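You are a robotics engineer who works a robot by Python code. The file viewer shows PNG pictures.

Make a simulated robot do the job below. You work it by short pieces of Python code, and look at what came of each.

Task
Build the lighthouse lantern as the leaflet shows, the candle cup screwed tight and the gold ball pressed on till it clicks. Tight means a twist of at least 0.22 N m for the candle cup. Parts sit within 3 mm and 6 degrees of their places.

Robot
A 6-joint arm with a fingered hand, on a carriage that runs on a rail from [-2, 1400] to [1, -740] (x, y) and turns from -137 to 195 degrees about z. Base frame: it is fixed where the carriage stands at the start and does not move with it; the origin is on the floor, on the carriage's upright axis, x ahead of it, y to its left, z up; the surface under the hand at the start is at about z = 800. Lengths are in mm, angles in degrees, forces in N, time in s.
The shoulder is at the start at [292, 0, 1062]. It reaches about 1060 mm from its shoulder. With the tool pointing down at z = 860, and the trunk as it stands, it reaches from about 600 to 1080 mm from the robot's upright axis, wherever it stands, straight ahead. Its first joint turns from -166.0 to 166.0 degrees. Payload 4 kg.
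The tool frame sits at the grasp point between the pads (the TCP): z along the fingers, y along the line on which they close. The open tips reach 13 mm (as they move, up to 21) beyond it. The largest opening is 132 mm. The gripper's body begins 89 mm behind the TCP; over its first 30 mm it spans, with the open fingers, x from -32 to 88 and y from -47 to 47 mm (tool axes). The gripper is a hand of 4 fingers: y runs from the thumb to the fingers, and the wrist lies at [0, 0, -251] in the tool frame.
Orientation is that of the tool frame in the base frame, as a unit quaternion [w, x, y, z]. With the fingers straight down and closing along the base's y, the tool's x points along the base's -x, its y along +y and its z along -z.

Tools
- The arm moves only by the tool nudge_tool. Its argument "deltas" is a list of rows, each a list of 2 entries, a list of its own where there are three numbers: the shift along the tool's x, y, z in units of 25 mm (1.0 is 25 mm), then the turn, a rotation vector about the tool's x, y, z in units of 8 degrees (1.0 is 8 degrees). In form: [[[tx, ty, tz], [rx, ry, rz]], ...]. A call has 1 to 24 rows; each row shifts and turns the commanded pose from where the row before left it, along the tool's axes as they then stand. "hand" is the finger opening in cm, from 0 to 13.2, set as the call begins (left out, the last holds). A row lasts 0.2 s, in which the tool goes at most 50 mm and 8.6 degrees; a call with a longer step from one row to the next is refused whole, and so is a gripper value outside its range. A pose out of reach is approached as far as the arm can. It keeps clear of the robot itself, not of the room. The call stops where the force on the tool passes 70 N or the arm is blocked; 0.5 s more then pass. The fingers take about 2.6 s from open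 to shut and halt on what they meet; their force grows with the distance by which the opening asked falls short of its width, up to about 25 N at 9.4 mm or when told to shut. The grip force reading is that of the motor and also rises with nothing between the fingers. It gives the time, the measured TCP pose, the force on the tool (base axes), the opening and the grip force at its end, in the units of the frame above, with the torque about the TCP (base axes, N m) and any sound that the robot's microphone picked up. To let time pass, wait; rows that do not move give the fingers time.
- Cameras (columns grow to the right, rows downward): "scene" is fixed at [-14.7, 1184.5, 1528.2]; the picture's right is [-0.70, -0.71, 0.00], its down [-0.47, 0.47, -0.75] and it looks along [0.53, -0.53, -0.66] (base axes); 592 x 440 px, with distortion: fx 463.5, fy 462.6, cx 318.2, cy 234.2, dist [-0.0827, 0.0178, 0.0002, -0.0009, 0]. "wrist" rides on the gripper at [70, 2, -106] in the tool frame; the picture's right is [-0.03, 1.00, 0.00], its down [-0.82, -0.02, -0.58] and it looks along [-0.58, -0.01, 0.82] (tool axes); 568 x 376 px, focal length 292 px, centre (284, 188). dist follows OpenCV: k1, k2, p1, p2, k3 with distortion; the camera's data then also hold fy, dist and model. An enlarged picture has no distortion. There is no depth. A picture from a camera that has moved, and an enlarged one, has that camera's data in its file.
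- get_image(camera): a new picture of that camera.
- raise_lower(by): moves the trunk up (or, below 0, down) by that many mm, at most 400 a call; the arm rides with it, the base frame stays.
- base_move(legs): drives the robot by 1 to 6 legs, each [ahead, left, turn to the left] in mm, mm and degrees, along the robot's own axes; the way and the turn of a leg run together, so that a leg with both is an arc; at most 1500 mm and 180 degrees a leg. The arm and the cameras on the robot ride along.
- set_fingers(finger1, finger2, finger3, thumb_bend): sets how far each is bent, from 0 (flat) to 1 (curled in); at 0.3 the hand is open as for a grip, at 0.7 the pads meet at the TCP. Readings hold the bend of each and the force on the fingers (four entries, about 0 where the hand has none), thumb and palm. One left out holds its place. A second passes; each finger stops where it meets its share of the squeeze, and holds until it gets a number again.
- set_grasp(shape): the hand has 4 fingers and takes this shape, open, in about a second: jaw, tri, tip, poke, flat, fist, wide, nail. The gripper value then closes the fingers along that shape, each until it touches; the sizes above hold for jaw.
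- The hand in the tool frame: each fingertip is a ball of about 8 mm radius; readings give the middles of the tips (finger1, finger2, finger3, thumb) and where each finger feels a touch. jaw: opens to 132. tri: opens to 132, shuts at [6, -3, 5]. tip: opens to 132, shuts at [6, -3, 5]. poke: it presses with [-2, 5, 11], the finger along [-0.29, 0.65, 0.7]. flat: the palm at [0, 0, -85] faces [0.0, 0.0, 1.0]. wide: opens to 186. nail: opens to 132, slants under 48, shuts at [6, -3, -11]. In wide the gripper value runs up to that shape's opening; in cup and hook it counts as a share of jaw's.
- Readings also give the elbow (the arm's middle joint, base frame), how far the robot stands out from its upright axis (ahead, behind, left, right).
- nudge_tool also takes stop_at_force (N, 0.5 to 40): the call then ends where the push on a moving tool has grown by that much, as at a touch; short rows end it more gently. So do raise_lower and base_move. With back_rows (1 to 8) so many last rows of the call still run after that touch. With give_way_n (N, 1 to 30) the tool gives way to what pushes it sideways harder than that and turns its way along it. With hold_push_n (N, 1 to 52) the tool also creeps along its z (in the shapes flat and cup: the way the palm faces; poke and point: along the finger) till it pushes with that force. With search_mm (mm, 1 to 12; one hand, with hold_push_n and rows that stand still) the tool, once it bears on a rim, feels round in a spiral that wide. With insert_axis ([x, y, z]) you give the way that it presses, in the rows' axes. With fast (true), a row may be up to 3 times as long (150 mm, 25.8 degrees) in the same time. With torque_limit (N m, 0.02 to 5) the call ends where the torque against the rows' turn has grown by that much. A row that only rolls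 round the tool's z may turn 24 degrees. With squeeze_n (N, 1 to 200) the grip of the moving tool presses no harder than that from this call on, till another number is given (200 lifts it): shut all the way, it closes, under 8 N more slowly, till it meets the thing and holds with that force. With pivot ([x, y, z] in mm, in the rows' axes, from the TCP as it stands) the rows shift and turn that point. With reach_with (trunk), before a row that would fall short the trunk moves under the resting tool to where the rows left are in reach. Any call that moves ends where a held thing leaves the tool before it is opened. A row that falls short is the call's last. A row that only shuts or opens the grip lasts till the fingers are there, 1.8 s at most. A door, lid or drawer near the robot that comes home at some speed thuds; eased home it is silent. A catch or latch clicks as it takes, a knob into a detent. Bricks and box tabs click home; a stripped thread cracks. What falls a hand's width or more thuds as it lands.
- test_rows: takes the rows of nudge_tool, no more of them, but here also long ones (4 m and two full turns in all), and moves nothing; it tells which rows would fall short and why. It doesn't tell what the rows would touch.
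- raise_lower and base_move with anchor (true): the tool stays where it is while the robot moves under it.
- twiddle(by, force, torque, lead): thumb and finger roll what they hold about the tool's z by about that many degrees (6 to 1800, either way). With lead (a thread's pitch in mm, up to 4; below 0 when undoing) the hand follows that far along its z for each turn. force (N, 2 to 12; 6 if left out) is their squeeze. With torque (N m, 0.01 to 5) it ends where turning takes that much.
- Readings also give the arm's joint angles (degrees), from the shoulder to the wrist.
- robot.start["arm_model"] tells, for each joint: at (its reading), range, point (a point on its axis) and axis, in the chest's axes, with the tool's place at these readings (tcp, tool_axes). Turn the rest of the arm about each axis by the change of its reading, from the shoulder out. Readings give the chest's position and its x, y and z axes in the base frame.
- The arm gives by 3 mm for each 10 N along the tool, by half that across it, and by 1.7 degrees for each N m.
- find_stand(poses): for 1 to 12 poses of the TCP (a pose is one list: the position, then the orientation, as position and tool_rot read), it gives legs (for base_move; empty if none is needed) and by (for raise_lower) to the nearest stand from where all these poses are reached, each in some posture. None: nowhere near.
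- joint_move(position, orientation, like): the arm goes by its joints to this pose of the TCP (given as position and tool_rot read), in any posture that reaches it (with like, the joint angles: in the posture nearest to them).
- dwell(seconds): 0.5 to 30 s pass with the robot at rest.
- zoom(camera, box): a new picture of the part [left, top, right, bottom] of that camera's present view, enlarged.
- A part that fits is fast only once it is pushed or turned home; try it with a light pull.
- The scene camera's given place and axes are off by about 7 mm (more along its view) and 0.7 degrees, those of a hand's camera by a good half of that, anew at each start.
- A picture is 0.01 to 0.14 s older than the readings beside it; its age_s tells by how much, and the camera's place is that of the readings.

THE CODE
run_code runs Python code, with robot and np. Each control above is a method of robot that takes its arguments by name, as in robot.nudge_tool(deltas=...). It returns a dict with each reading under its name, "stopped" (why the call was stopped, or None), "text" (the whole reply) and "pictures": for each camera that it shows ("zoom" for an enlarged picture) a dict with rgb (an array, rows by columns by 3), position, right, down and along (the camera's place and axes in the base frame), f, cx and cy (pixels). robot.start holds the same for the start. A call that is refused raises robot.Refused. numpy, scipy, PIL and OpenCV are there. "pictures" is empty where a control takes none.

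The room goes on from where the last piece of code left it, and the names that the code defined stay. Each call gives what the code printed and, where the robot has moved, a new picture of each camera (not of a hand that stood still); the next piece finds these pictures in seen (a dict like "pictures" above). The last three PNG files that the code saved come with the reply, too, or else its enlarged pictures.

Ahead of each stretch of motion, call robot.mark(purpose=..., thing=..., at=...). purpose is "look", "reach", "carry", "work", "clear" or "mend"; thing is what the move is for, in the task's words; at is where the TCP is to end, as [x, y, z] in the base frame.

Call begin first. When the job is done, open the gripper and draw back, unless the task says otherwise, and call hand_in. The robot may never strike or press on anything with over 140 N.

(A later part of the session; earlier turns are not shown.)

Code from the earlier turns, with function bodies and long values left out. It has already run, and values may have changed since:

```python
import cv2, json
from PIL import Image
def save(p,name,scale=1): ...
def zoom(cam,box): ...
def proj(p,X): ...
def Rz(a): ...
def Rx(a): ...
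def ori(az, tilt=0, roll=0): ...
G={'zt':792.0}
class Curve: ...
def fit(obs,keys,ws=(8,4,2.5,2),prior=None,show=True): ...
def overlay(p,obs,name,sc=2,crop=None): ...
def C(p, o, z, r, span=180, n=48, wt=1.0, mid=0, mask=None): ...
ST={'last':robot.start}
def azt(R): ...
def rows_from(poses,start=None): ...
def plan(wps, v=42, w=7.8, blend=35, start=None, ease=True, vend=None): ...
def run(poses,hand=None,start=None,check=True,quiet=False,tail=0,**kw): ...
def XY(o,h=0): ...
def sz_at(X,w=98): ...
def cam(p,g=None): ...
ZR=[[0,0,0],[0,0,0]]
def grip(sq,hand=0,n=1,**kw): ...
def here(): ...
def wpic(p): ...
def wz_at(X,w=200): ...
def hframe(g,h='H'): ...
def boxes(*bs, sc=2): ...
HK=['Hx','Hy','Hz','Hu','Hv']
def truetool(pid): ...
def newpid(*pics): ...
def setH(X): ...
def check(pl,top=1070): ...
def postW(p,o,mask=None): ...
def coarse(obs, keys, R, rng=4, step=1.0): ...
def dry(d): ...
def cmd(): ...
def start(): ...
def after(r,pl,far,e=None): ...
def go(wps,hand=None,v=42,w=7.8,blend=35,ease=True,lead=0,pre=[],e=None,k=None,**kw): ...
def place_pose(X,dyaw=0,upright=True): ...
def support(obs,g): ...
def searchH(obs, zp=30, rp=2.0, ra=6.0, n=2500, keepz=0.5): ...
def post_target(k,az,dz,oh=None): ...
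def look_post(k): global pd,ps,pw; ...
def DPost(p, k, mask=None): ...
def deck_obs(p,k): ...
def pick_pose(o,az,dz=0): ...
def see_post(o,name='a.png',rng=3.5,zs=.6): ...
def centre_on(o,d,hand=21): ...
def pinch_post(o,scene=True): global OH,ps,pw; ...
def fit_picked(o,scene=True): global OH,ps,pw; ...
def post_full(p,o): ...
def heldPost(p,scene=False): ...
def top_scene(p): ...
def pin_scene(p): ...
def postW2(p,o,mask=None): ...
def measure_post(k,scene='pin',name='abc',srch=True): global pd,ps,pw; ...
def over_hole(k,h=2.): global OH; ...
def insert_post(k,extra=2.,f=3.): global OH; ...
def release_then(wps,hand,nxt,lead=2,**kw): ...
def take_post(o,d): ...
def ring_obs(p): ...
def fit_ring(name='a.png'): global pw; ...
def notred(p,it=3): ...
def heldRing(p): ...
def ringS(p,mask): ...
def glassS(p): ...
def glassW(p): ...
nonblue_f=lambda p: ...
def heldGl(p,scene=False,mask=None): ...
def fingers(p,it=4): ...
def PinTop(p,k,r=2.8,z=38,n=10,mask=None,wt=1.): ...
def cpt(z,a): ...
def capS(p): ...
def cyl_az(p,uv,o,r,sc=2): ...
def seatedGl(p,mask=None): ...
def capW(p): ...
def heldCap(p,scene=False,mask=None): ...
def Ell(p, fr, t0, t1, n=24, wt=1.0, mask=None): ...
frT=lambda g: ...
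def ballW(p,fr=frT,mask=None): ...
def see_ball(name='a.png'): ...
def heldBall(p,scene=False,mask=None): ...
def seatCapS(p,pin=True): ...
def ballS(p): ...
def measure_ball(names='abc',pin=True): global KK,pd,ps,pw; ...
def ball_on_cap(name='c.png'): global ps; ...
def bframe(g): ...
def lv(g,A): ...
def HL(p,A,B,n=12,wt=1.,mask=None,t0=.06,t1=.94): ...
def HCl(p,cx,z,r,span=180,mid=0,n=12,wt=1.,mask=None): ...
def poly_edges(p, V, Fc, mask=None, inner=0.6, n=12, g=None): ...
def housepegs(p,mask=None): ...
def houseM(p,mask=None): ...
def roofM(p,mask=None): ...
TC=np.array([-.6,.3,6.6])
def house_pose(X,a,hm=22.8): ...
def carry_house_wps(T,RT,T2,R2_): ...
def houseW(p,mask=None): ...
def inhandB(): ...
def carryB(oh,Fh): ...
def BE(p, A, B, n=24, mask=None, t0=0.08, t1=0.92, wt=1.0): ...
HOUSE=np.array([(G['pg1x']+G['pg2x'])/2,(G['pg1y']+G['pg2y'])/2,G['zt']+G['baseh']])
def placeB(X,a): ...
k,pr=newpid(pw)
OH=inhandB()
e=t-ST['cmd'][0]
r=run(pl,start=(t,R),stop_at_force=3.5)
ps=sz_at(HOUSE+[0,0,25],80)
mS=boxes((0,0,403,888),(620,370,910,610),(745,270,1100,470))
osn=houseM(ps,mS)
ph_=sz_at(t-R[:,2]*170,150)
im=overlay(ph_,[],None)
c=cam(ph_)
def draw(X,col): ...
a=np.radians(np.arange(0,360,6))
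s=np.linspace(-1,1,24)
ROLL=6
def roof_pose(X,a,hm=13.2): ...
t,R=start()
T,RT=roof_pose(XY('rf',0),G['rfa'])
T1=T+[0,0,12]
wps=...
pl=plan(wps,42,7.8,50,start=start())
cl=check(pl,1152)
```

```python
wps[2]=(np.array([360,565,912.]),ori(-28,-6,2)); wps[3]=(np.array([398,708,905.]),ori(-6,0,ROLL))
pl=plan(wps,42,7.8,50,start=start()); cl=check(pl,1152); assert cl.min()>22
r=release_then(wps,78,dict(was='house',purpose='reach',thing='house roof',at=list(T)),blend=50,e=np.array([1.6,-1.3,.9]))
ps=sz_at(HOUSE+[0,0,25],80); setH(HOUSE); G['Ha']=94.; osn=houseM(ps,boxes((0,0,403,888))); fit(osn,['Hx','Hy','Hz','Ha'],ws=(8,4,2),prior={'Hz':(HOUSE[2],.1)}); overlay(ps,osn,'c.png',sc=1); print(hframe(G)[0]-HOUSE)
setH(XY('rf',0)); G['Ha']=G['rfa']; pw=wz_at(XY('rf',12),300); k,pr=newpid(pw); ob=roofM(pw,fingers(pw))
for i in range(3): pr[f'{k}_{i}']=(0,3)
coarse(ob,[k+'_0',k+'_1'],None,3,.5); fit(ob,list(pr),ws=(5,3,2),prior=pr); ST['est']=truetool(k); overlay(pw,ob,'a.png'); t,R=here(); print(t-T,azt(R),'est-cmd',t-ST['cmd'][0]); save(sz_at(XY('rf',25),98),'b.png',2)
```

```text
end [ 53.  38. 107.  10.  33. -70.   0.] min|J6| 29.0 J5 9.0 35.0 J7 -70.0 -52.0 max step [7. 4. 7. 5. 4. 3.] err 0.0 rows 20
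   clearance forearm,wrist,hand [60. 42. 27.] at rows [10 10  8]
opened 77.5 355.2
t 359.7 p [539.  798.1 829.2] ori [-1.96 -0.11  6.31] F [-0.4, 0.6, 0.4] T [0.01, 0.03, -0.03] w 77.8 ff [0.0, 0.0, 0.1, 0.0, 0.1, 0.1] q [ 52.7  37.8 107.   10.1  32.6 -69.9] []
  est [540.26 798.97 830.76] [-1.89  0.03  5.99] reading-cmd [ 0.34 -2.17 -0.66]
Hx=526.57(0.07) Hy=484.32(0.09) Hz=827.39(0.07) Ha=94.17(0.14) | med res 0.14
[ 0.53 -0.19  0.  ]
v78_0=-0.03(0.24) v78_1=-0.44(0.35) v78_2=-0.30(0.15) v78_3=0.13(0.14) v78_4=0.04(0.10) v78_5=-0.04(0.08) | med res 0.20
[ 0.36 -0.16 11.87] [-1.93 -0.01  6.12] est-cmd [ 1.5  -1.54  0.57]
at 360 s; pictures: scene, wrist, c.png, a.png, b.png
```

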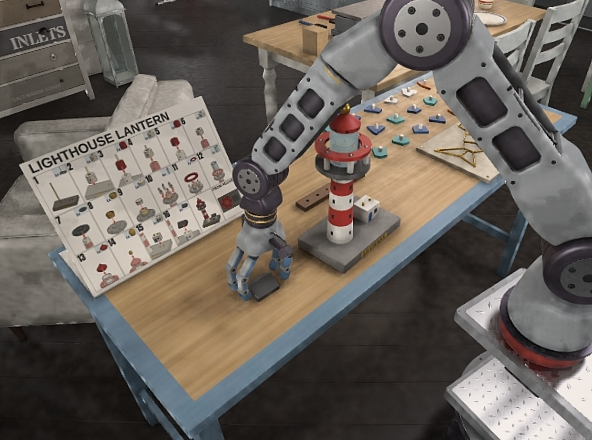

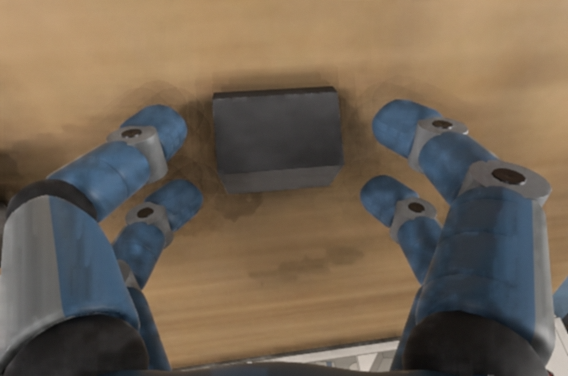

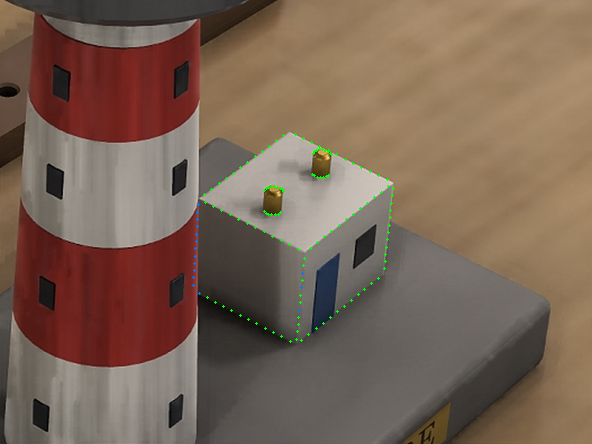

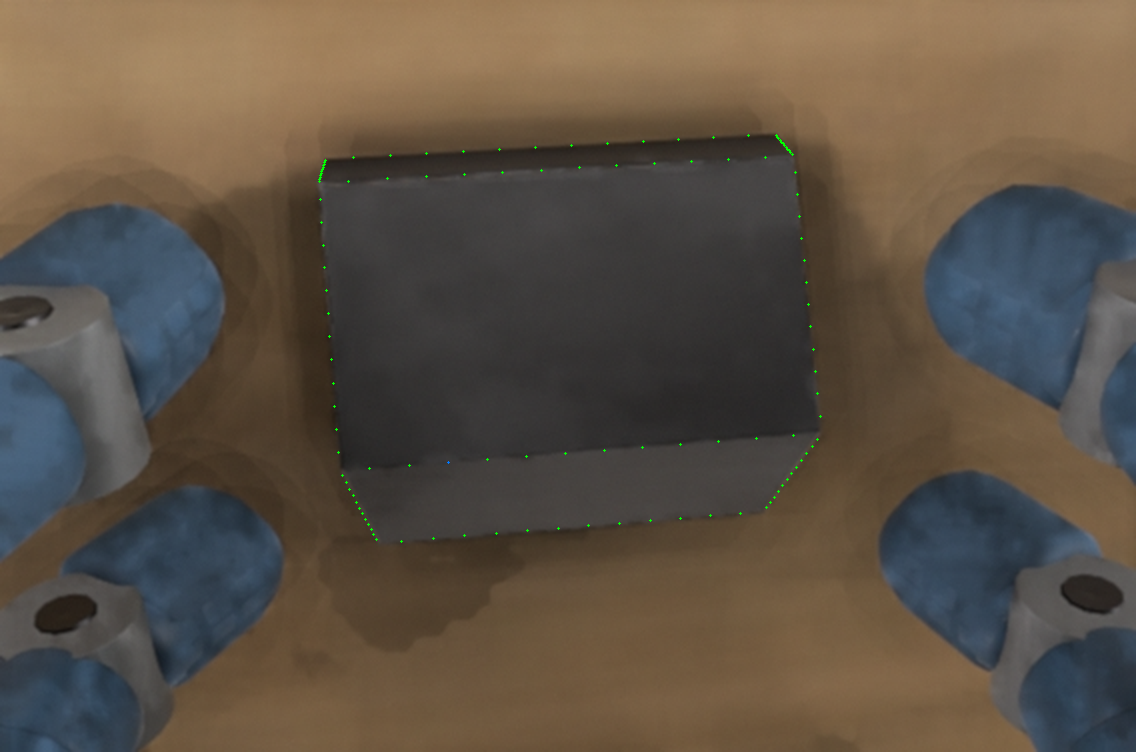

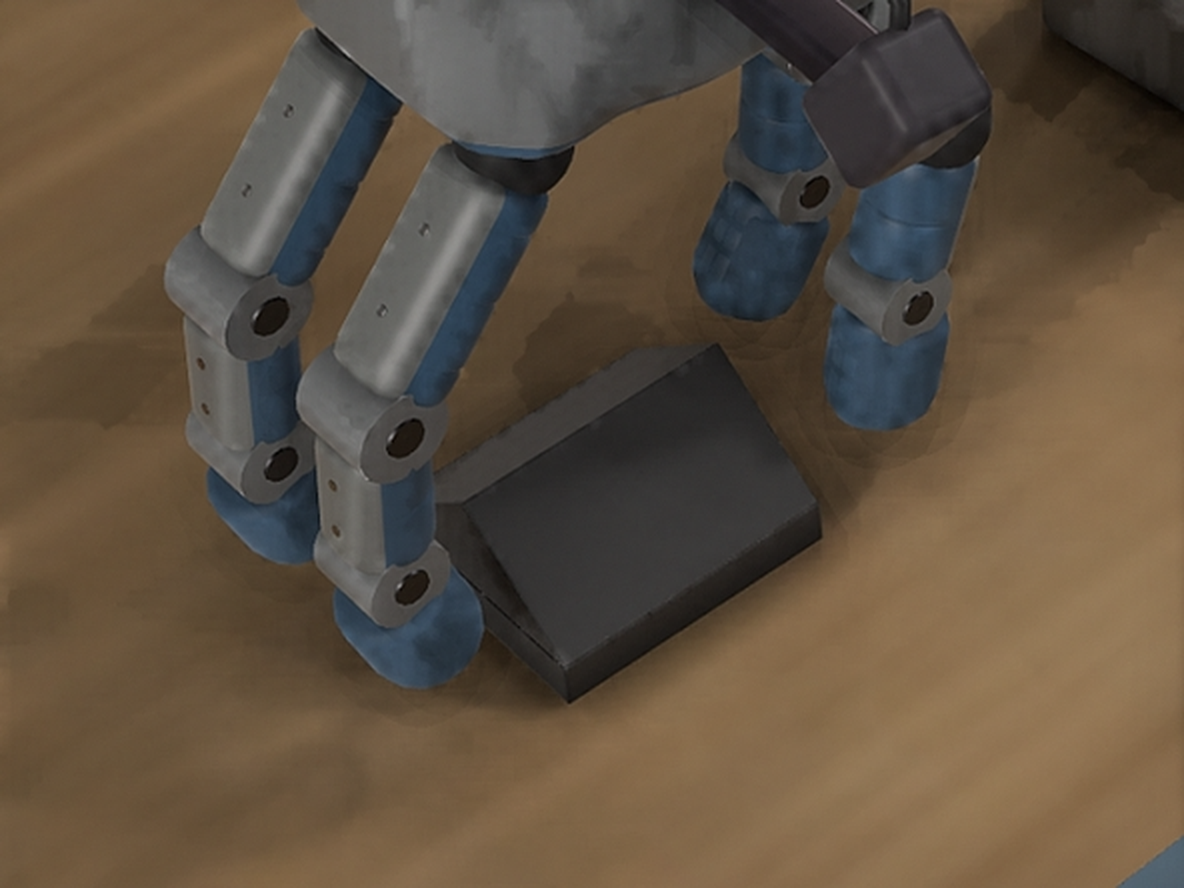

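```python
t,R=start(); pl=[(np.r_[T[:2],z],R) for z in(t[2]-4,t[2]-7.5,T[2]+2.2,T[2]+1,T[2])]
e=t-ST['cmd'][0]; r=run(pl,hand=66,start=(t,R),stop_at_force=2.5); after(r,pl,False,e); print(ST['est'][0]-T)
r=grip(6)
if min(np.array(r['finger forces'])[[0,1,2,4]])<2: r=grip(6)
ST['cmd']=cmd()
pw=wz_at(XY('rf',12),300); ps=sz_at(XY('rf',20),80); k,pr=newpid(pw); ob=roofM(pw,fingers(pw))+roofM(ps,fingers(ps)); ks=list(pr); pr['Hz']=(G['zt'],.3)
fit(ob,HK+['Ha']+ks,ws=(8,5,3,2),prior=pr); ST['est']=truetool(k); overlay(pw,ob,'b.png'); overlay(ps,ob,'c.png'); OH=inhandB(); print(OH[0])
```

```text
t 361.4 p [538.5 800.5 818.2] ori [-1.95  0.12  6.2 ] F [1.1, -0.1, 1.7] T [-0.07, -0.04, 0.01] w 65.4 ff [0.1, 0.0, 1.9, 0.1, 0.0, 0.0] q [ 52.6  38.7 107.4  10.3  31.3 -70.1] ["stopped in row 5: the force on the tool changed by as much as was asked; the commanded pose now lies on the row's line, as far along as the tool got"]
[-0.05  0.21  0.12]
t 362.6 p [538.5 800.4 817.7] ori [-1.95  0.01  6.19] F [0.2, 0.2, 0.6] T [-0.02, 0.02, -0.02] w 51.9 ff [4.8, 4.5, 4.5, 0.1, 4.9, 0.0] q [ 52.7  38.8 107.4  10.4  31.3 -70.3] ['mean force: [0.25, -0.07, 0.98]']
  tips [[18.0, 33.6, 5.8], [-18.1, 33.7, 5.2], [-17.8, -34.4, 5.1], [18.9, -34.4, 5.1]] touch [[17.7, 27.7, 6.4], [-17.3, 28.0, 5.4], [-18.3, -28.2, 6.2], [19.1, -27.5, 6.1]]
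Hx=540.49(0.23) Hy=798.85(0.18) Hz=798.63(0.29) Hu=0.09(0.15) Hv=0.79(0.21) Ha=87.38(0.14) v79_0=0.03(0.37) v79_1=-0.85(0.34) v79_2=0.14(0.37) v79_3=-0.03(0.12) v79_4=0.16(0.16) v79_5=-0.15(0.15) | med res 0.23
[-1.   -1.2  19.97]
at 363 s; pictures: scene, wrist, b.png, c.png
```

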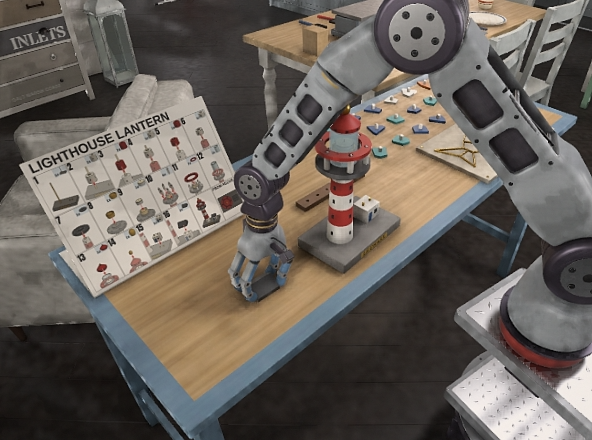

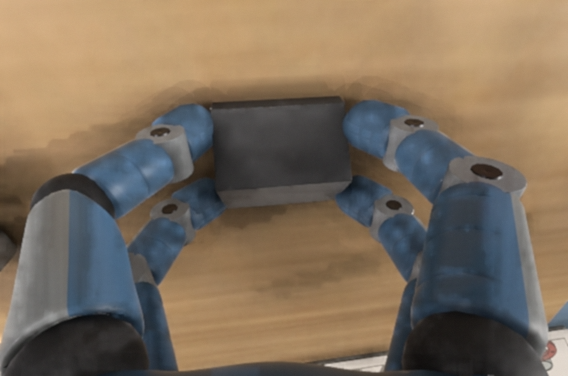

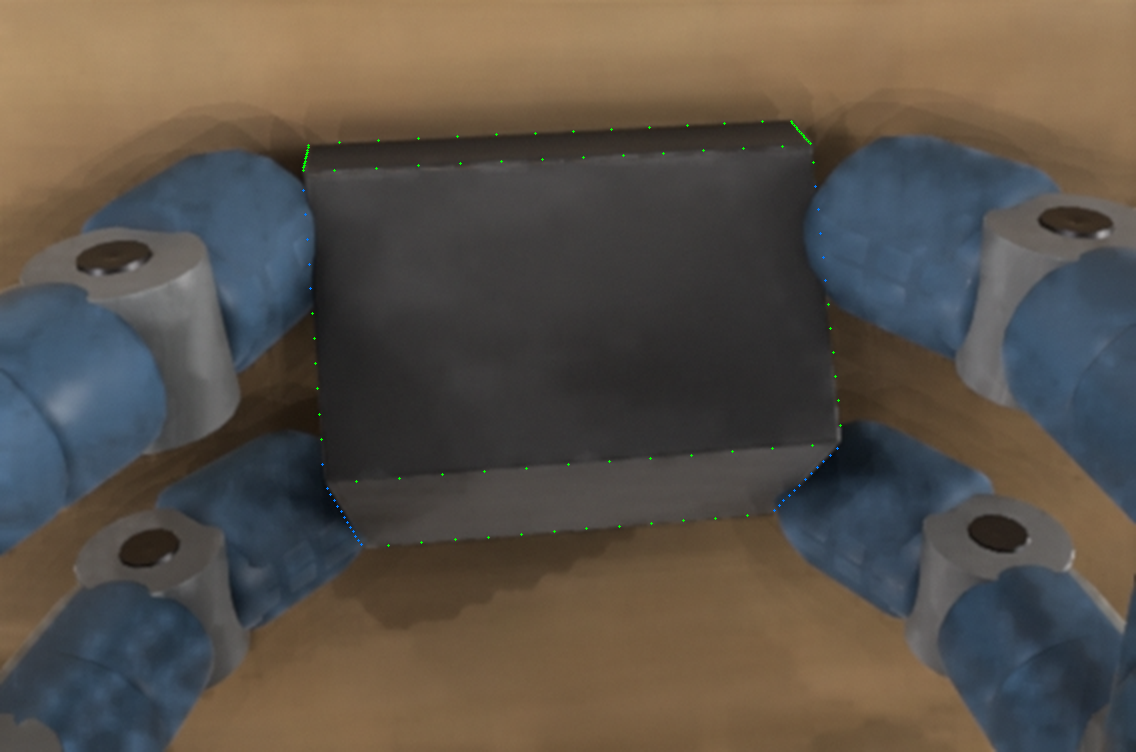

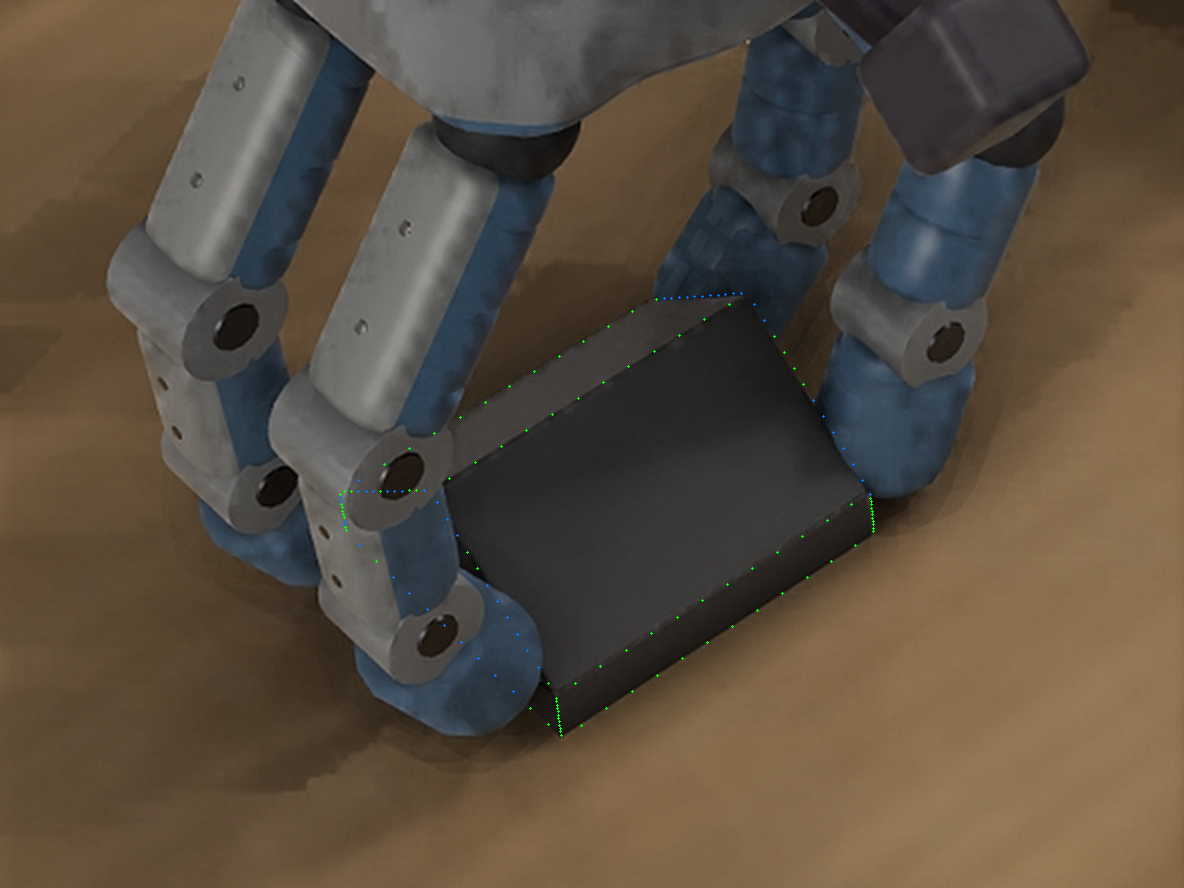

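```python
def boxpts(x0,x1,y0,y1,z0,z1,n=7): return np.array([[x,y,z] for x in np.linspace(x0,x1,n) for y in np.linspace(y0,y1,n) for z in np.linspace(z0,z1,n)])
a=np.radians(np.arange(0,360,15))
PARTS={'palm':boxpts(-35,35,-47,47,-138,-85),'cam':boxpts(30,88,-16,18,-135,-85),'box':boxpts(-53,-30,-14,14,-138,-105),'fing':boxpts(-30,30,-68,68,-85,-15),'tips':boxpts(-28,28,-52,52,-15,15),
 'flange':np.array([[33*np.cos(b),33*np.sin(b),z] for b in a for z in np.linspace(-180,-138,6)]),'hous':boxpts(-38,38,-40,40,-215,-178),'j6':boxpts(-42,42,-55,55,-293,-210)}
def tdist(X):
    rr=np.hypot(X[:,0]-519.9,X[:,1]-581.7); out=np.full(len(X),1e9)
    for r_,z0,z1 in[(30,827,877),(28,877,920),(26.2,920,1019),(56,1019,1029.2),(52,1029,1059),(56.7,1059,1068),(30.5,1068,1113),(20,1113,1131),(9,1131,1151)]:
        out=np.minimum(out,np.hypot(np.maximum(rr-r_,0),np.maximum(np.maximum(z0-X[:,2],X[:,2]-z1),0)))
    return out
def fine(pl,sub=3):
    Q=[]
    for (p,R),(p2,R2b) in zip(pl,pl[1:]+pl[-1:]): Q+=[(p+(p2-p)*s,R) for s in np.arange(sub)/sub]
    D={k:np.array([tdist(p+P_@R.T).min() for p,R in Q]) for k,P_ in PARTS.items()}
    print({k:(round(float(v.min()),1),int(v.argmin()//sub)) for k,v in D.items()}); return D
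SEAT=np.array([526.5,484.35,HOUSE[2]+37.75]); SA=94.15
carryB(*OH); t,R=start(); T2,R2_=placeB(SEAT+[0,0,12.5],SA); T3=T2+[0,-3,0]; print(T2,azt(R2_))
wps=[(t+[0,0,45],R),(np.array([678,660,1000.]),R),(np.array([672,510,975.]),R2_),(T3+[40,-22,14],R2_),(T3,R2_)]
pl=plan(wps,42,7.8,50,start=start()); cl=check(pl,1152); print(cl.round(0).T); fine(pl); fine([(T2,R2_),(T2-[0,0,12.5],R2_)]); print([p.round(0) for p,_ in pl])
```

```text
[525.63 483.12 897.61] [4.88 0.09 6.79]
end [  89.   25.  117.   10.   40. -113.    0.] min|J6| 34.0 J5 7.0 10.0 J7 -113.0 -70.0 max step [4. 3. 7. 1. 5. 6.] err 0.0 rows 17
   clearance forearm,wrist,hand [53. 20. 11.] at rows [16 16 16]
[[ 87.  87.  72.  63.  64.  74.  88.  94.  92.  91.  95.  93.  84.  77.  72.  60.  53.]
 [ 93.  89.  74.  64.  59.  65.  78.  83.  79.  77.  78.  72.  58.  49.  43.  28.  20.]
 [107.  91.  69.  52.  42.  42.  32.  21.  13.  11.  24.  36.  28.  27.  30.  19.  11.]]
{'palm': (13.3, 16), 'cam': (10.5, 9), 'box': (49.2, 16), 'fing': (8.1, 16), 'tips': (20.4, 16), 'flange': (30.7, 16), 'hous': (28.6, 16), 'j6': (41.5, 16)}
{'palm': (10.3, 0), 'cam': (44.4, 0), 'box': (46.4, 0), 'fing': (5.1, 0), 'tips': (15.4, 1), 'flange': (26.3, 1), 'hous': (23.4, 1), 'j6': (34.4, 1)}
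[array([540., 798., 838.]), array([548., 789., 872.]), array([571., 767., 895.]), array([594., 744., 917.]), array([617., 721., 940.]), array([640., 698., 963.]), array([661., 673., 983.]), array([674., 643., 993.]), array([676., 607., 991.]), array([674., 567., 985.]), array([669., 531., 977.]), array([652., 504., 964.]), array([624., 486., 946.]), array([592., 471., 928.]), array([560., 464., 910.]), array([537., 474., 902.]), array([526., 480., 898.])]
at 363 s; pictures: none, as the robot has not moved
```

```python
wps=[(t+[0,0,45],R),(np.array([698,668,1005.]),R),(np.array([694,505,985.]),R2_),(T3+[40,-22,14],R2_),(T3,R2_)]
pl=plan(wps,42,7.8,50,start=start()); cl=check(pl,1152); D=fine(pl); assert D['cam'].min()>22 and cl[:,0].min()>45
robot.mark(purpose='carry',thing='house roof',at=list(T2-[0,0,12.5]))
r=go(wps,blend=50,e=np.array([1.6,-1.4,1.2])); print(r['fingertips'],r['touch'])
carryB(*OH); pw=wpic(zoom('wrist',[84,0,484,264.8])); save(pw,'a.png',2); ps=sz_at(SEAT+[0,0,8],80); save(ps,'c.png',2); save(sz_at([520,500,980],200),'b.png',2)
```

```text
end [  89.   25.  117.   10.   40. -113.    0.] min|J6| 34.0 J5 7.0 10.0 J7 -113.0 -70.0 max step [4. 3. 8. 1. 5. 5.] err 0.0 rows 18
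   clearance forearm,wrist,hand [53. 20. 11.] at rows [17 17 17]
{'palm': (13.3, 17), 'cam': (32.7, 9), 'box': (49.2, 17), 'fing': (8.1, 17), 'tips': (20.4, 17), 'flange': (30.7, 17), 'hous': (28.6, 17), 'j6': (41.5, 17)}
t 366.7 p [523.8 481.6 896.4] ori [5.18 0.19 6.76] F [-0.4, -0.7, -1.1] T [0.02, 0.01, -0.02] w 51.9 ff [4.8, 4.6, 4.7, 0.0, 4.7, 0.0] q [  88.9   25.2  117.2   10.4   39.6 -112.8] []
  est [525.74 479.99 897.51] [4.89 0.08 6.77] reading-cmd [-0.34  0.21  0.09]
[[18.0, 33.6, 5.8], [-18.1, 33.7, 5.2], [-17.8, -34.4, 5.1], [18.9, -34.4, 5.1]] [[18.6, 27.7, 6.1], [-17.8, 27.3, 5.4], [-18.3, -28.5, 5.8], [18.4, -28.0, 5.8]]
at 367 s; pictures: scene, wrist, a.png, c.png, b.png
```

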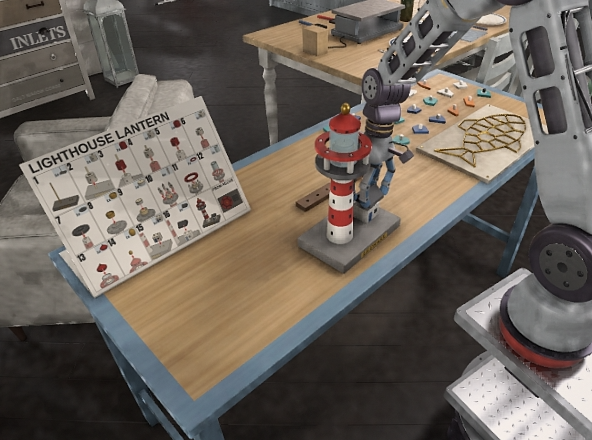

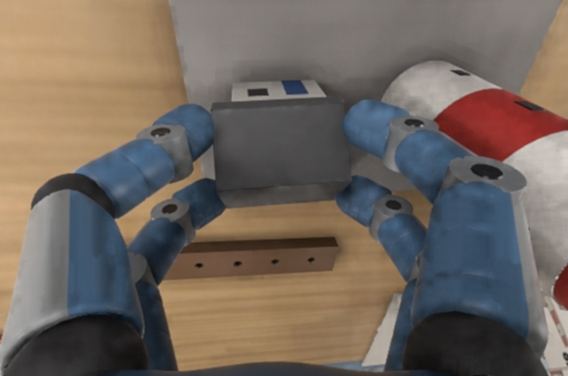

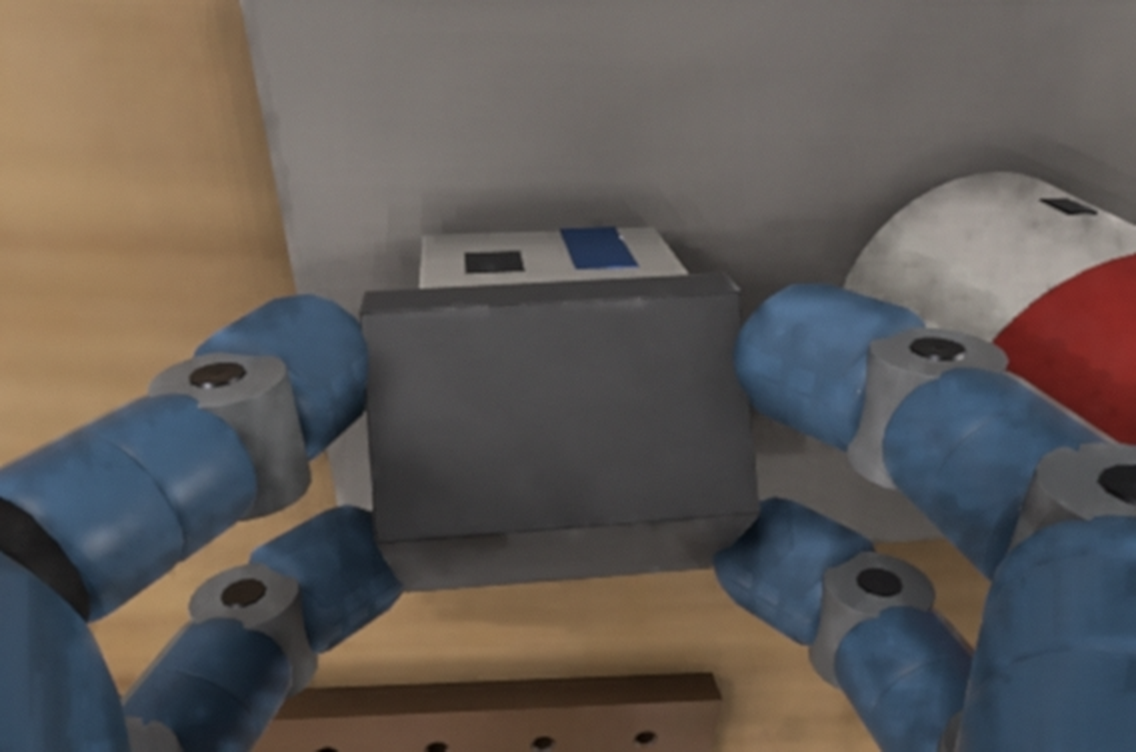

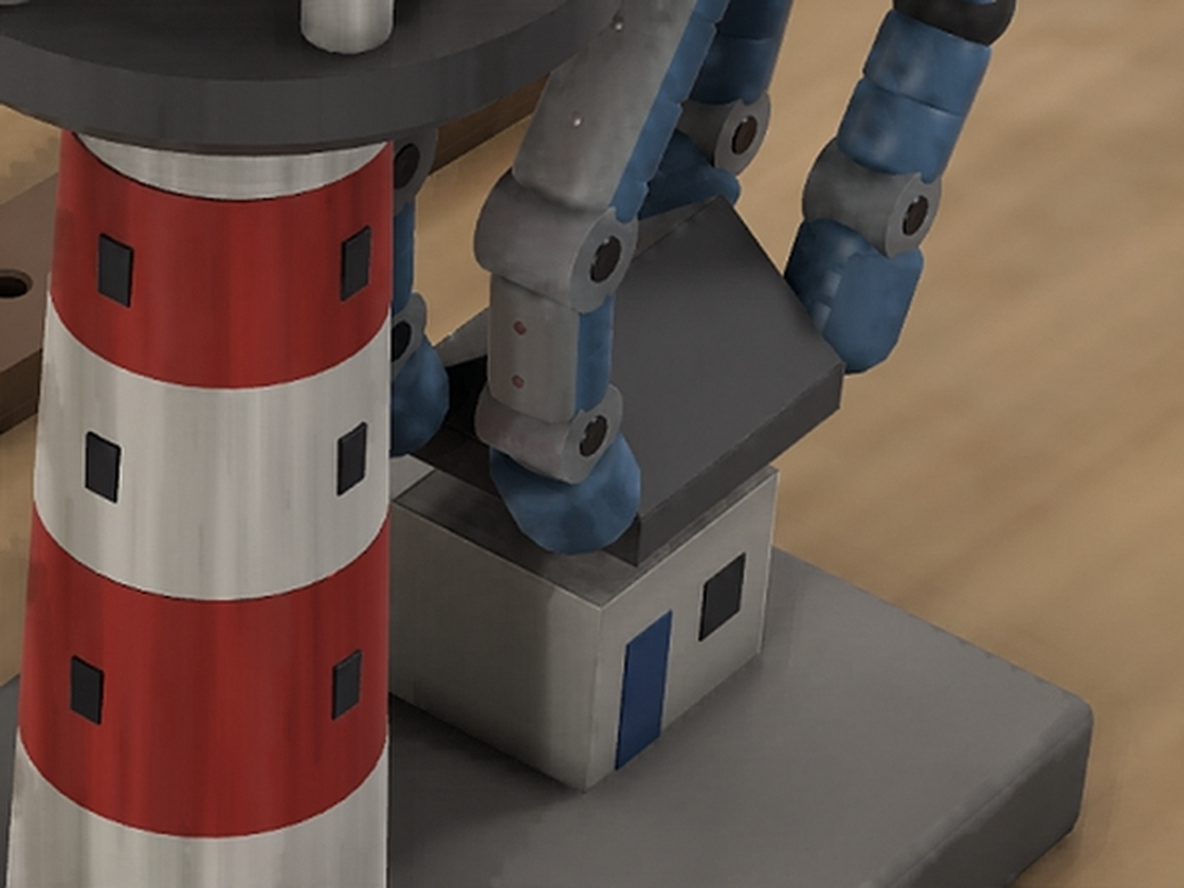

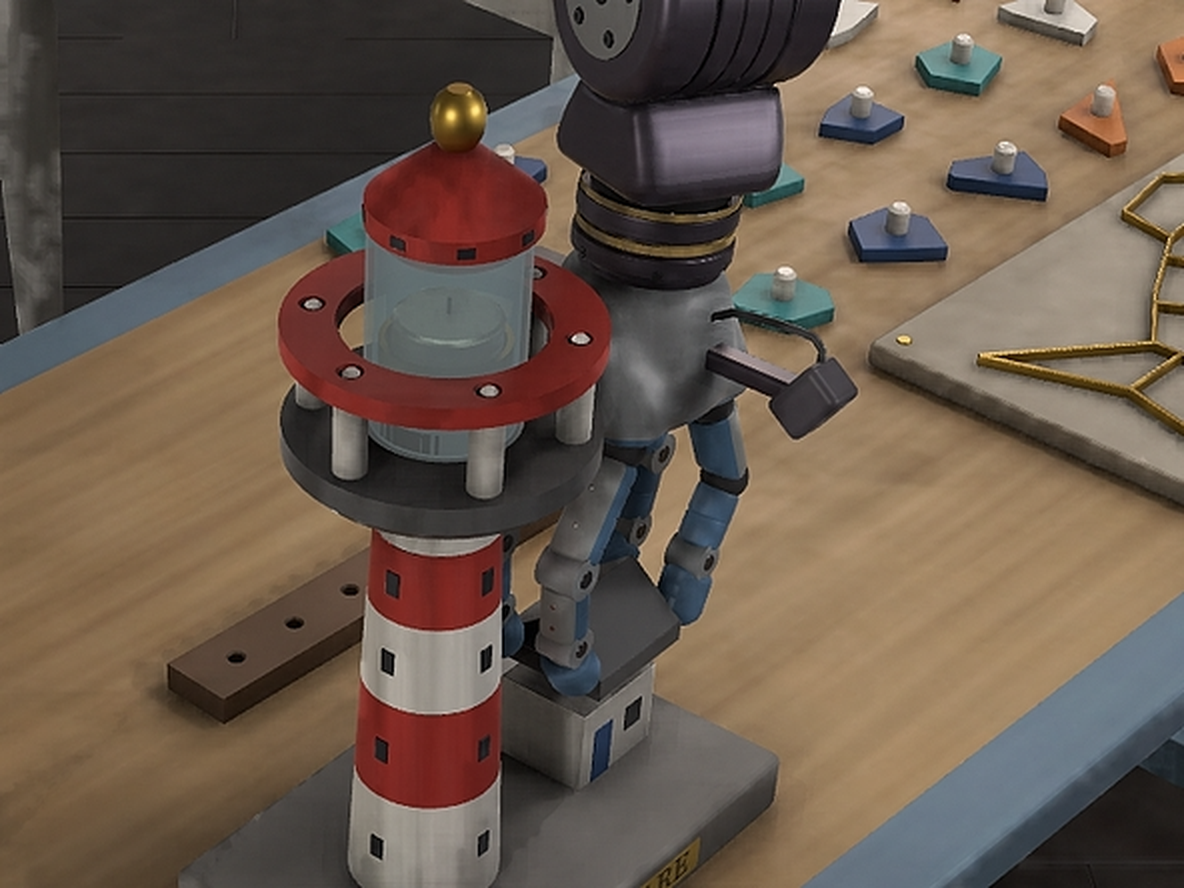

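```python
def WL(p,A,B,n=12,mask=None,t0=.06,t1=.94):
    Q=Rz(SA); o=np.r_[SEAT[:2],HOUSE[2]]; a=o+Q@np.array(A,float); b=o+Q@np.array(B,float)
    return Curve(p,lambda g,c,t:a+(b-a)*t[:,None],np.linspace(t0,t1,n),1.,mask)
def roof_meas():
    global k
    carryB(*OH); k,pr=newpid(pw); L_,W_=G['hoL']/2,G['hoW']/2
    for i in range(3): pr[f'{k}_{i}']=(0,3)
    od=[WL(pw,(-L_,W_,0),(L_,W_,0),20),WL(pw,(-L_,W_,0),(-L_,W_,38),8,t1=.5),WL(pw,(L_,W_,0),(L_,W_,38),8,t1=.45),BE(pw,(-1,1,1),(-1,-1,1),n=30,t0=.03,t1=.38),C(pw,'T1','T1z','T1rb',span=45,mid=15,n=24)]
    fit(od,list(pr),ws=(10,6,3,2),prior=pr); e0=ST['est']; ST['est']=truetool(k); carryB(*OH); ST['est']=e0
    ow=roofM(pw,fingers(pw)); osn=roofM(ps,mS)
    fit(od+ow,HK+['Ha']+list(pr),ws=(5,3,2),prior=pr); print('wrist only',hframe(G)[0]-SEAT)
    fit(od+ow+osn,HK+['Ha']+list(pr),ws=(6,3,2),prior=pr); print('both',hframe(G)[0]-SEAT)
    overlay(pw,od+ow,'a.png'); overlay(ps,osn+[WL(ps,(-L_,W_,37.7),(L_,W_,37.7)),WL(ps,(L_,W_,37.7),(L_,-W_,37.7))],'b.png')
mS=boxes((0,0,452,888),(470,0,645,555)); roof_meas()
```

```text
v80_0=-1.20(0.36) v80_1=-0.34(0.37) v80_2=-0.42(0.21) v80_3=0.04(0.11) v80_4=0.00(0.12) v80_5=0.04(0.09) | med res 0.14
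Hx=525.58(0.15) Hy=481.56(0.14) Hz=877.21(0.24) Hu=-0.18(0.24) Hv=-1.14(0.36) Ha=94.96(0.25) v80_0=-1.20(0.36) v80_1=-0.34(0.37) v80_2=-0.42(0.21) v80_3=0.04(0.11) v80_4=0.00(0.12) v80_5=0.04(0.09) | med res 0.15
wrist only [-0.92 -2.79 12.07]
Hx=525.78(0.09) Hy=481.65(0.12) Hz=876.58(0.13) Hu=-0.18(0.18) Hv=-1.39(0.25) Ha=95.02(0.17) v80_0=-1.05(0.25) v80_1=-0.25(0.33) v80_2=-0.71(0.16) v80_3=0.01(0.09) v80_4=0.03(0.09) v80_5=0.03(0.08) | med res 0.27
both [-0.72 -2.7  11.45]
at 367 s; pictures: a.png, b.png
```

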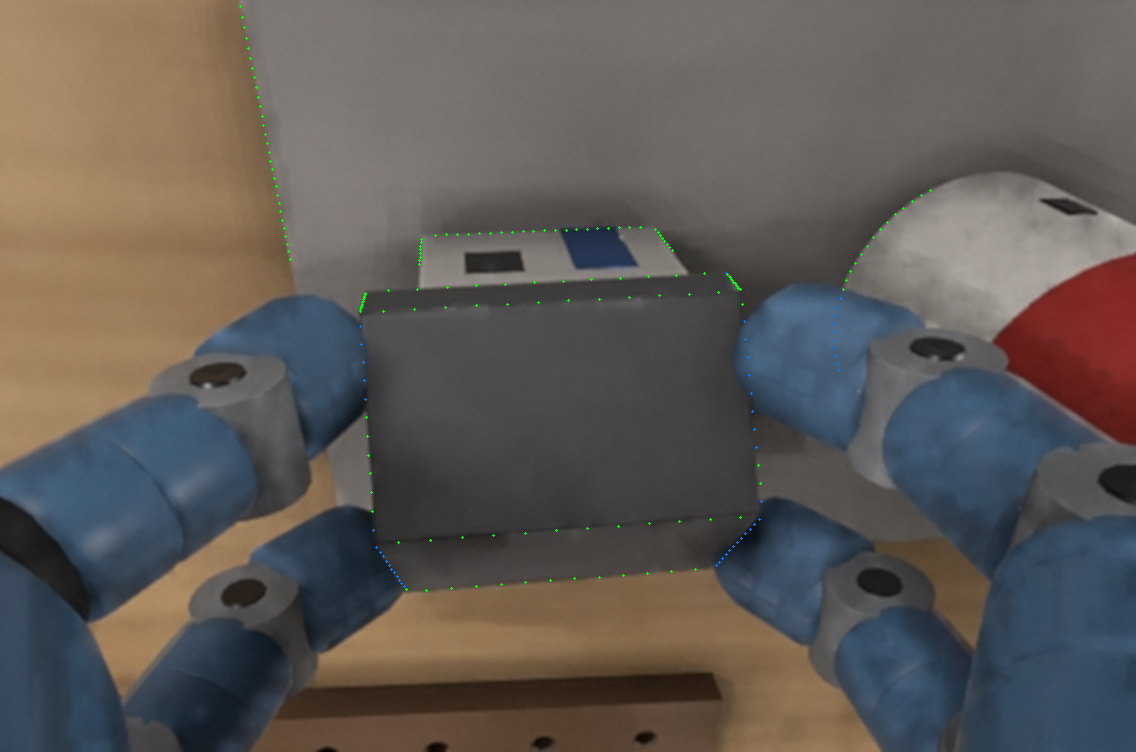

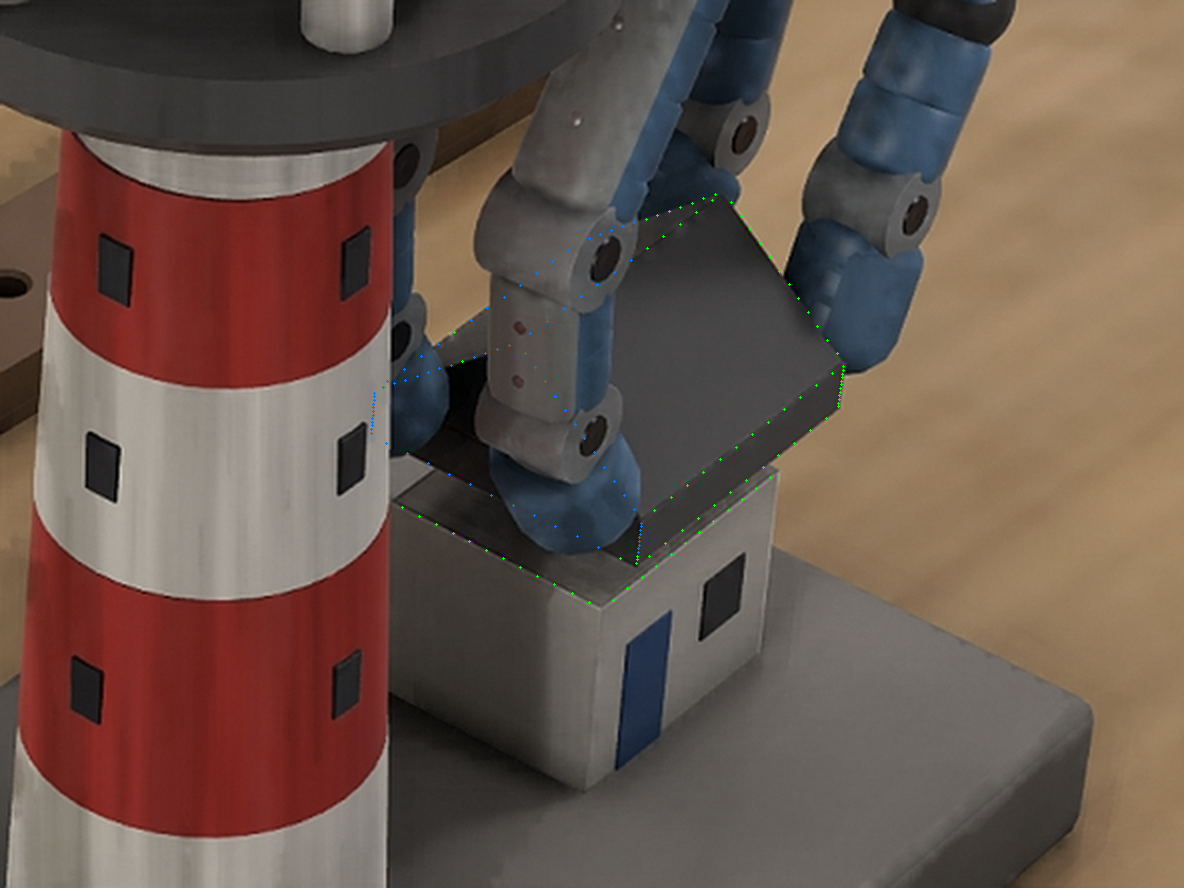

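```python
ST['est']=truetool(k); OH=inhandB(); t,R=start(); o,F=bframe(G)
Q=Rz(SA-G['Ha'])@Rx(-.6)
pl=[(SEAT+[0,0,z]+Q@(t-o),Q@R) for z in(10.8,9.3,7,4.5,2,0,-2.2)]
D=fine(pl); print(azt(pl[0][1]))
e=t-ST['cmd'][0]; r=run(pl,start=(t,R),stop_at_force=3.5); after(r,pl,False,e); carryB(*OH); print('roof over house by command',hframe(G)[0]-SEAT)
pw=wpic(zoom('wrist',[84,0,484,264.8])); ps=sz_at(SEAT+[0,0,8],80); mS=boxes((0,0,452,888),(460,0,642,612)); roof_meas()
```

```text
{'palm': (9.3, 0), 'cam': (43.2, 0), 'box': (46.1, 0), 'fing': (5.1, 0), 'tips': (15.8, 4), 'flange': (25.1, 3), 'hous': (21.8, 4), 'j6': (31.6, 6)}
[4.02 0.03 6.17]
t 368.9 p [524.8 484.2 884.4] ori [ 3.79 -0.03  6.08] F [-0.9, 0.6, 1.1] T [-0.04, 0.06, 0.01] w 52.0 ff [5.3, 4.9, 5.1, 0.0, 5.0, 0.1] q [  88.1   26.4  117.6    9.7   37.7 -110.5] ["stopped in row 7: the force on the tool changed by as much as was asked; the commanded pose now lies on the row's line, as far along as the tool got"]
roof over house by command [-0.19 -0.2   0.06]
v81_0=0.36(0.34) v81_1=0.17(0.39) v81_2=-0.03(0.19) v81_3=0.07(0.11) v81_4=-0.00(0.12) v81_5=-0.14(0.10) | med res 0.10
Hx=526.56(0.13) Hy=484.32(0.13) Hz=865.65(0.22) Hu=-0.11(0.25) Hv=-0.77(0.38) Ha=94.08(0.26) v81_0=0.36(0.34) v81_1=0.17(0.39) v81_2=-0.03(0.19) v81_3=0.07(0.11) v81_4=-0.00(0.12) v81_5=-0.14(0.10) | med res 0.13
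wrist only [ 0.06 -0.03  0.51]
Hx=526.67(0.08) Hy=484.33(0.10) Hz=865.21(0.13) Hu=0.00(0.20) Hv=-0.71(0.26) Ha=93.96(0.16) v81_0=0.48(0.26) v81_1=0.34(0.33) v81_2=-0.23(0.15) v81_3=0.02(0.09) v81_4=0.03(0.09) v81_5=-0.19(0.09) | med res 0.22
both [ 0.17 -0.02  0.07]
at 369 s; pictures: scene, wrist, a.png, b.png
```

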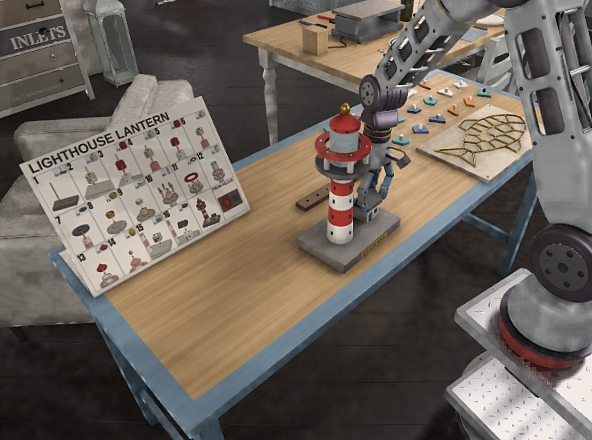

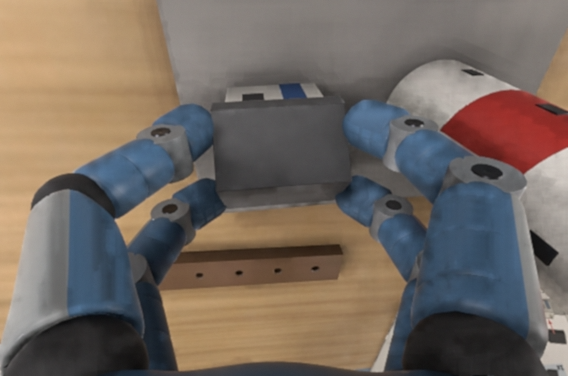

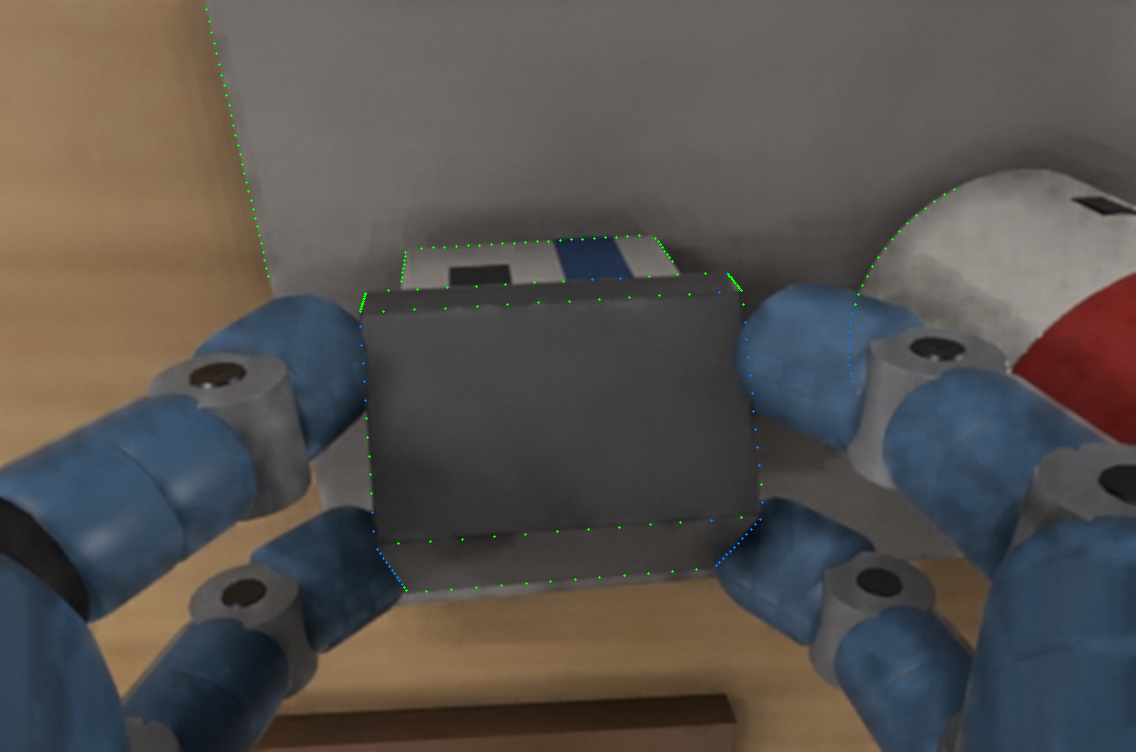

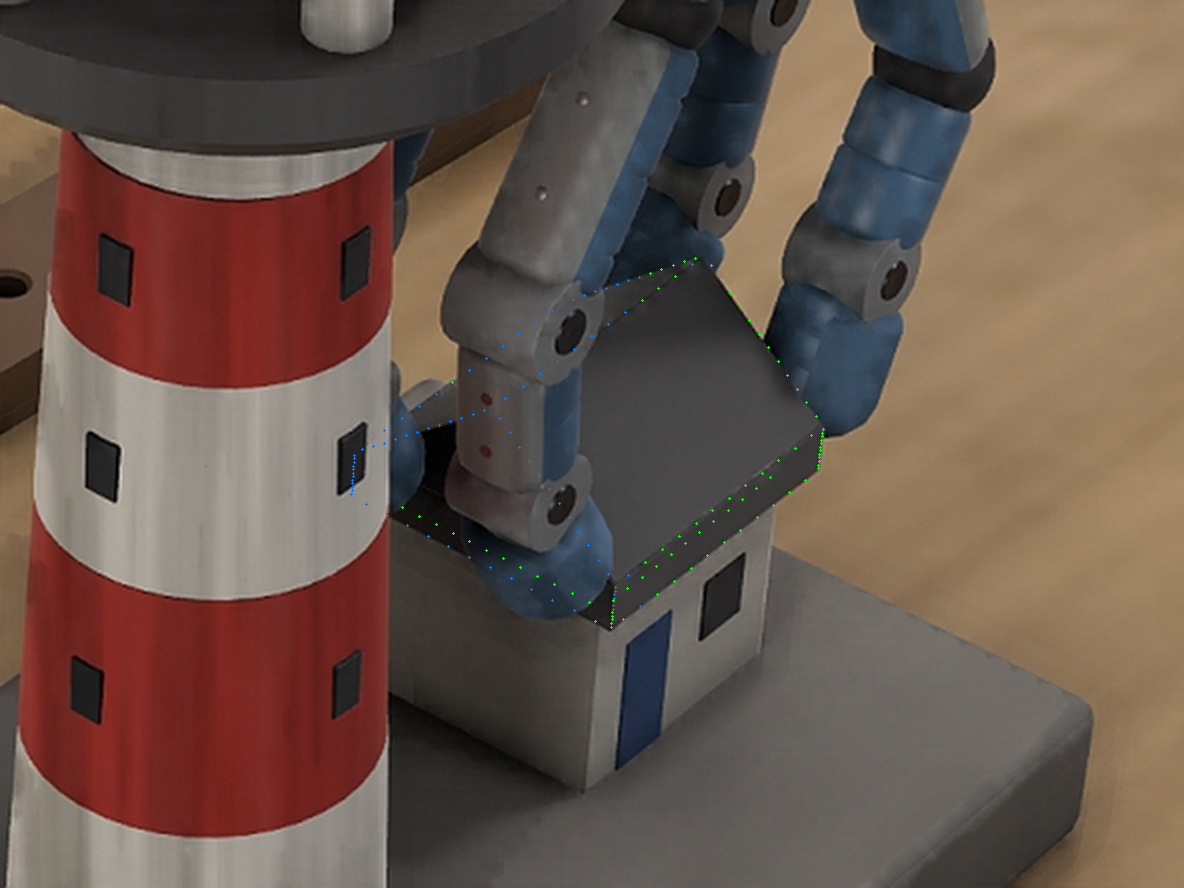

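```python
ST['est']=truetool(k); t,R=start(); u=np.r_[R[:2,0],0]; u/=np.linalg.norm(u)
w1=[(t+u*85+[0,0,5],R)]; END=np.array([385,430,975.])
D=fine(plan(w1+[(END,ori(4))],40,7.8,30,start=start()))
robot.mark(purpose='clear',thing='house roof',at=list(END))
r=robot.nudge_tool(deltas=[ZR],hand=6.9); ST['last']=r; print(r['width'],r['finger forces'],r['fingertips'])
pl=[(t+u*s+[0,0,s/17],R) for s in(12,36,62,88)]; e=t-ST['cmd'][0]; r=run(pl,start=(t,R)); after(r,pl,False,e)
assert not r['stopped']
r=go([(END,ori(4))],hand=120,v=36)
save(sz_at([522,545,960],230),'a.png',2); ps=sz_at(SEAT+[0,0,0],80); save(ps,'b.png',2); save(sz_at([520,582,1085],110),'c.png',2)
```

```text
{'palm': (10.5, 0), 'cam': (51.1, 0), 'box': (43.0, 1), 'fing': (5.2, 0), 'tips': (15.9, 0), 'flange': (27.0, 0), 'hous': (22.0, 0), 'j6': (34.5, 0)}
68.1 [0.0, 0.0, 0.0, 0.1, 0.1, 0.0] [[18.1, 42.5, 5.0], [-18.7, 41.9, 5.2], [-18.7, -42.7, 4.9], [18.1, -41.9, 5.4]]
t 371.5 p [436.3 478.5 891.4] ori [3.91 0.21 6.19] F [0.6, 0.5, -0.3] T [0.01, 0.04, -0.01] w 68.2 ff [0.0, 0.1, 0.0, 0.1, 0.1, 0.1] q [  91.1   17.6  132.1   11.1   32.3 -115.2] []
t 373.0 p [382.6 432.1 975.1] ori [ 4.01 -0.11  0.  ] F [0.7, -0.7, -0.9] T [-0.01, -0.01, -0.01] w 120.3 ff [0.0, 0.0, 0.0, 0.0, 0.0, 0.1] q [  96.2    2.6  134.6   -0.1   42.9 -110.8] []
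  est [385.53 429.94 975.17] [ 4.01 -0.    0.  ] reading-cmd [-1.43  1.66  0.73]
at 373 s; pictures: scene, wrist, a.png, b.png, c.png
```

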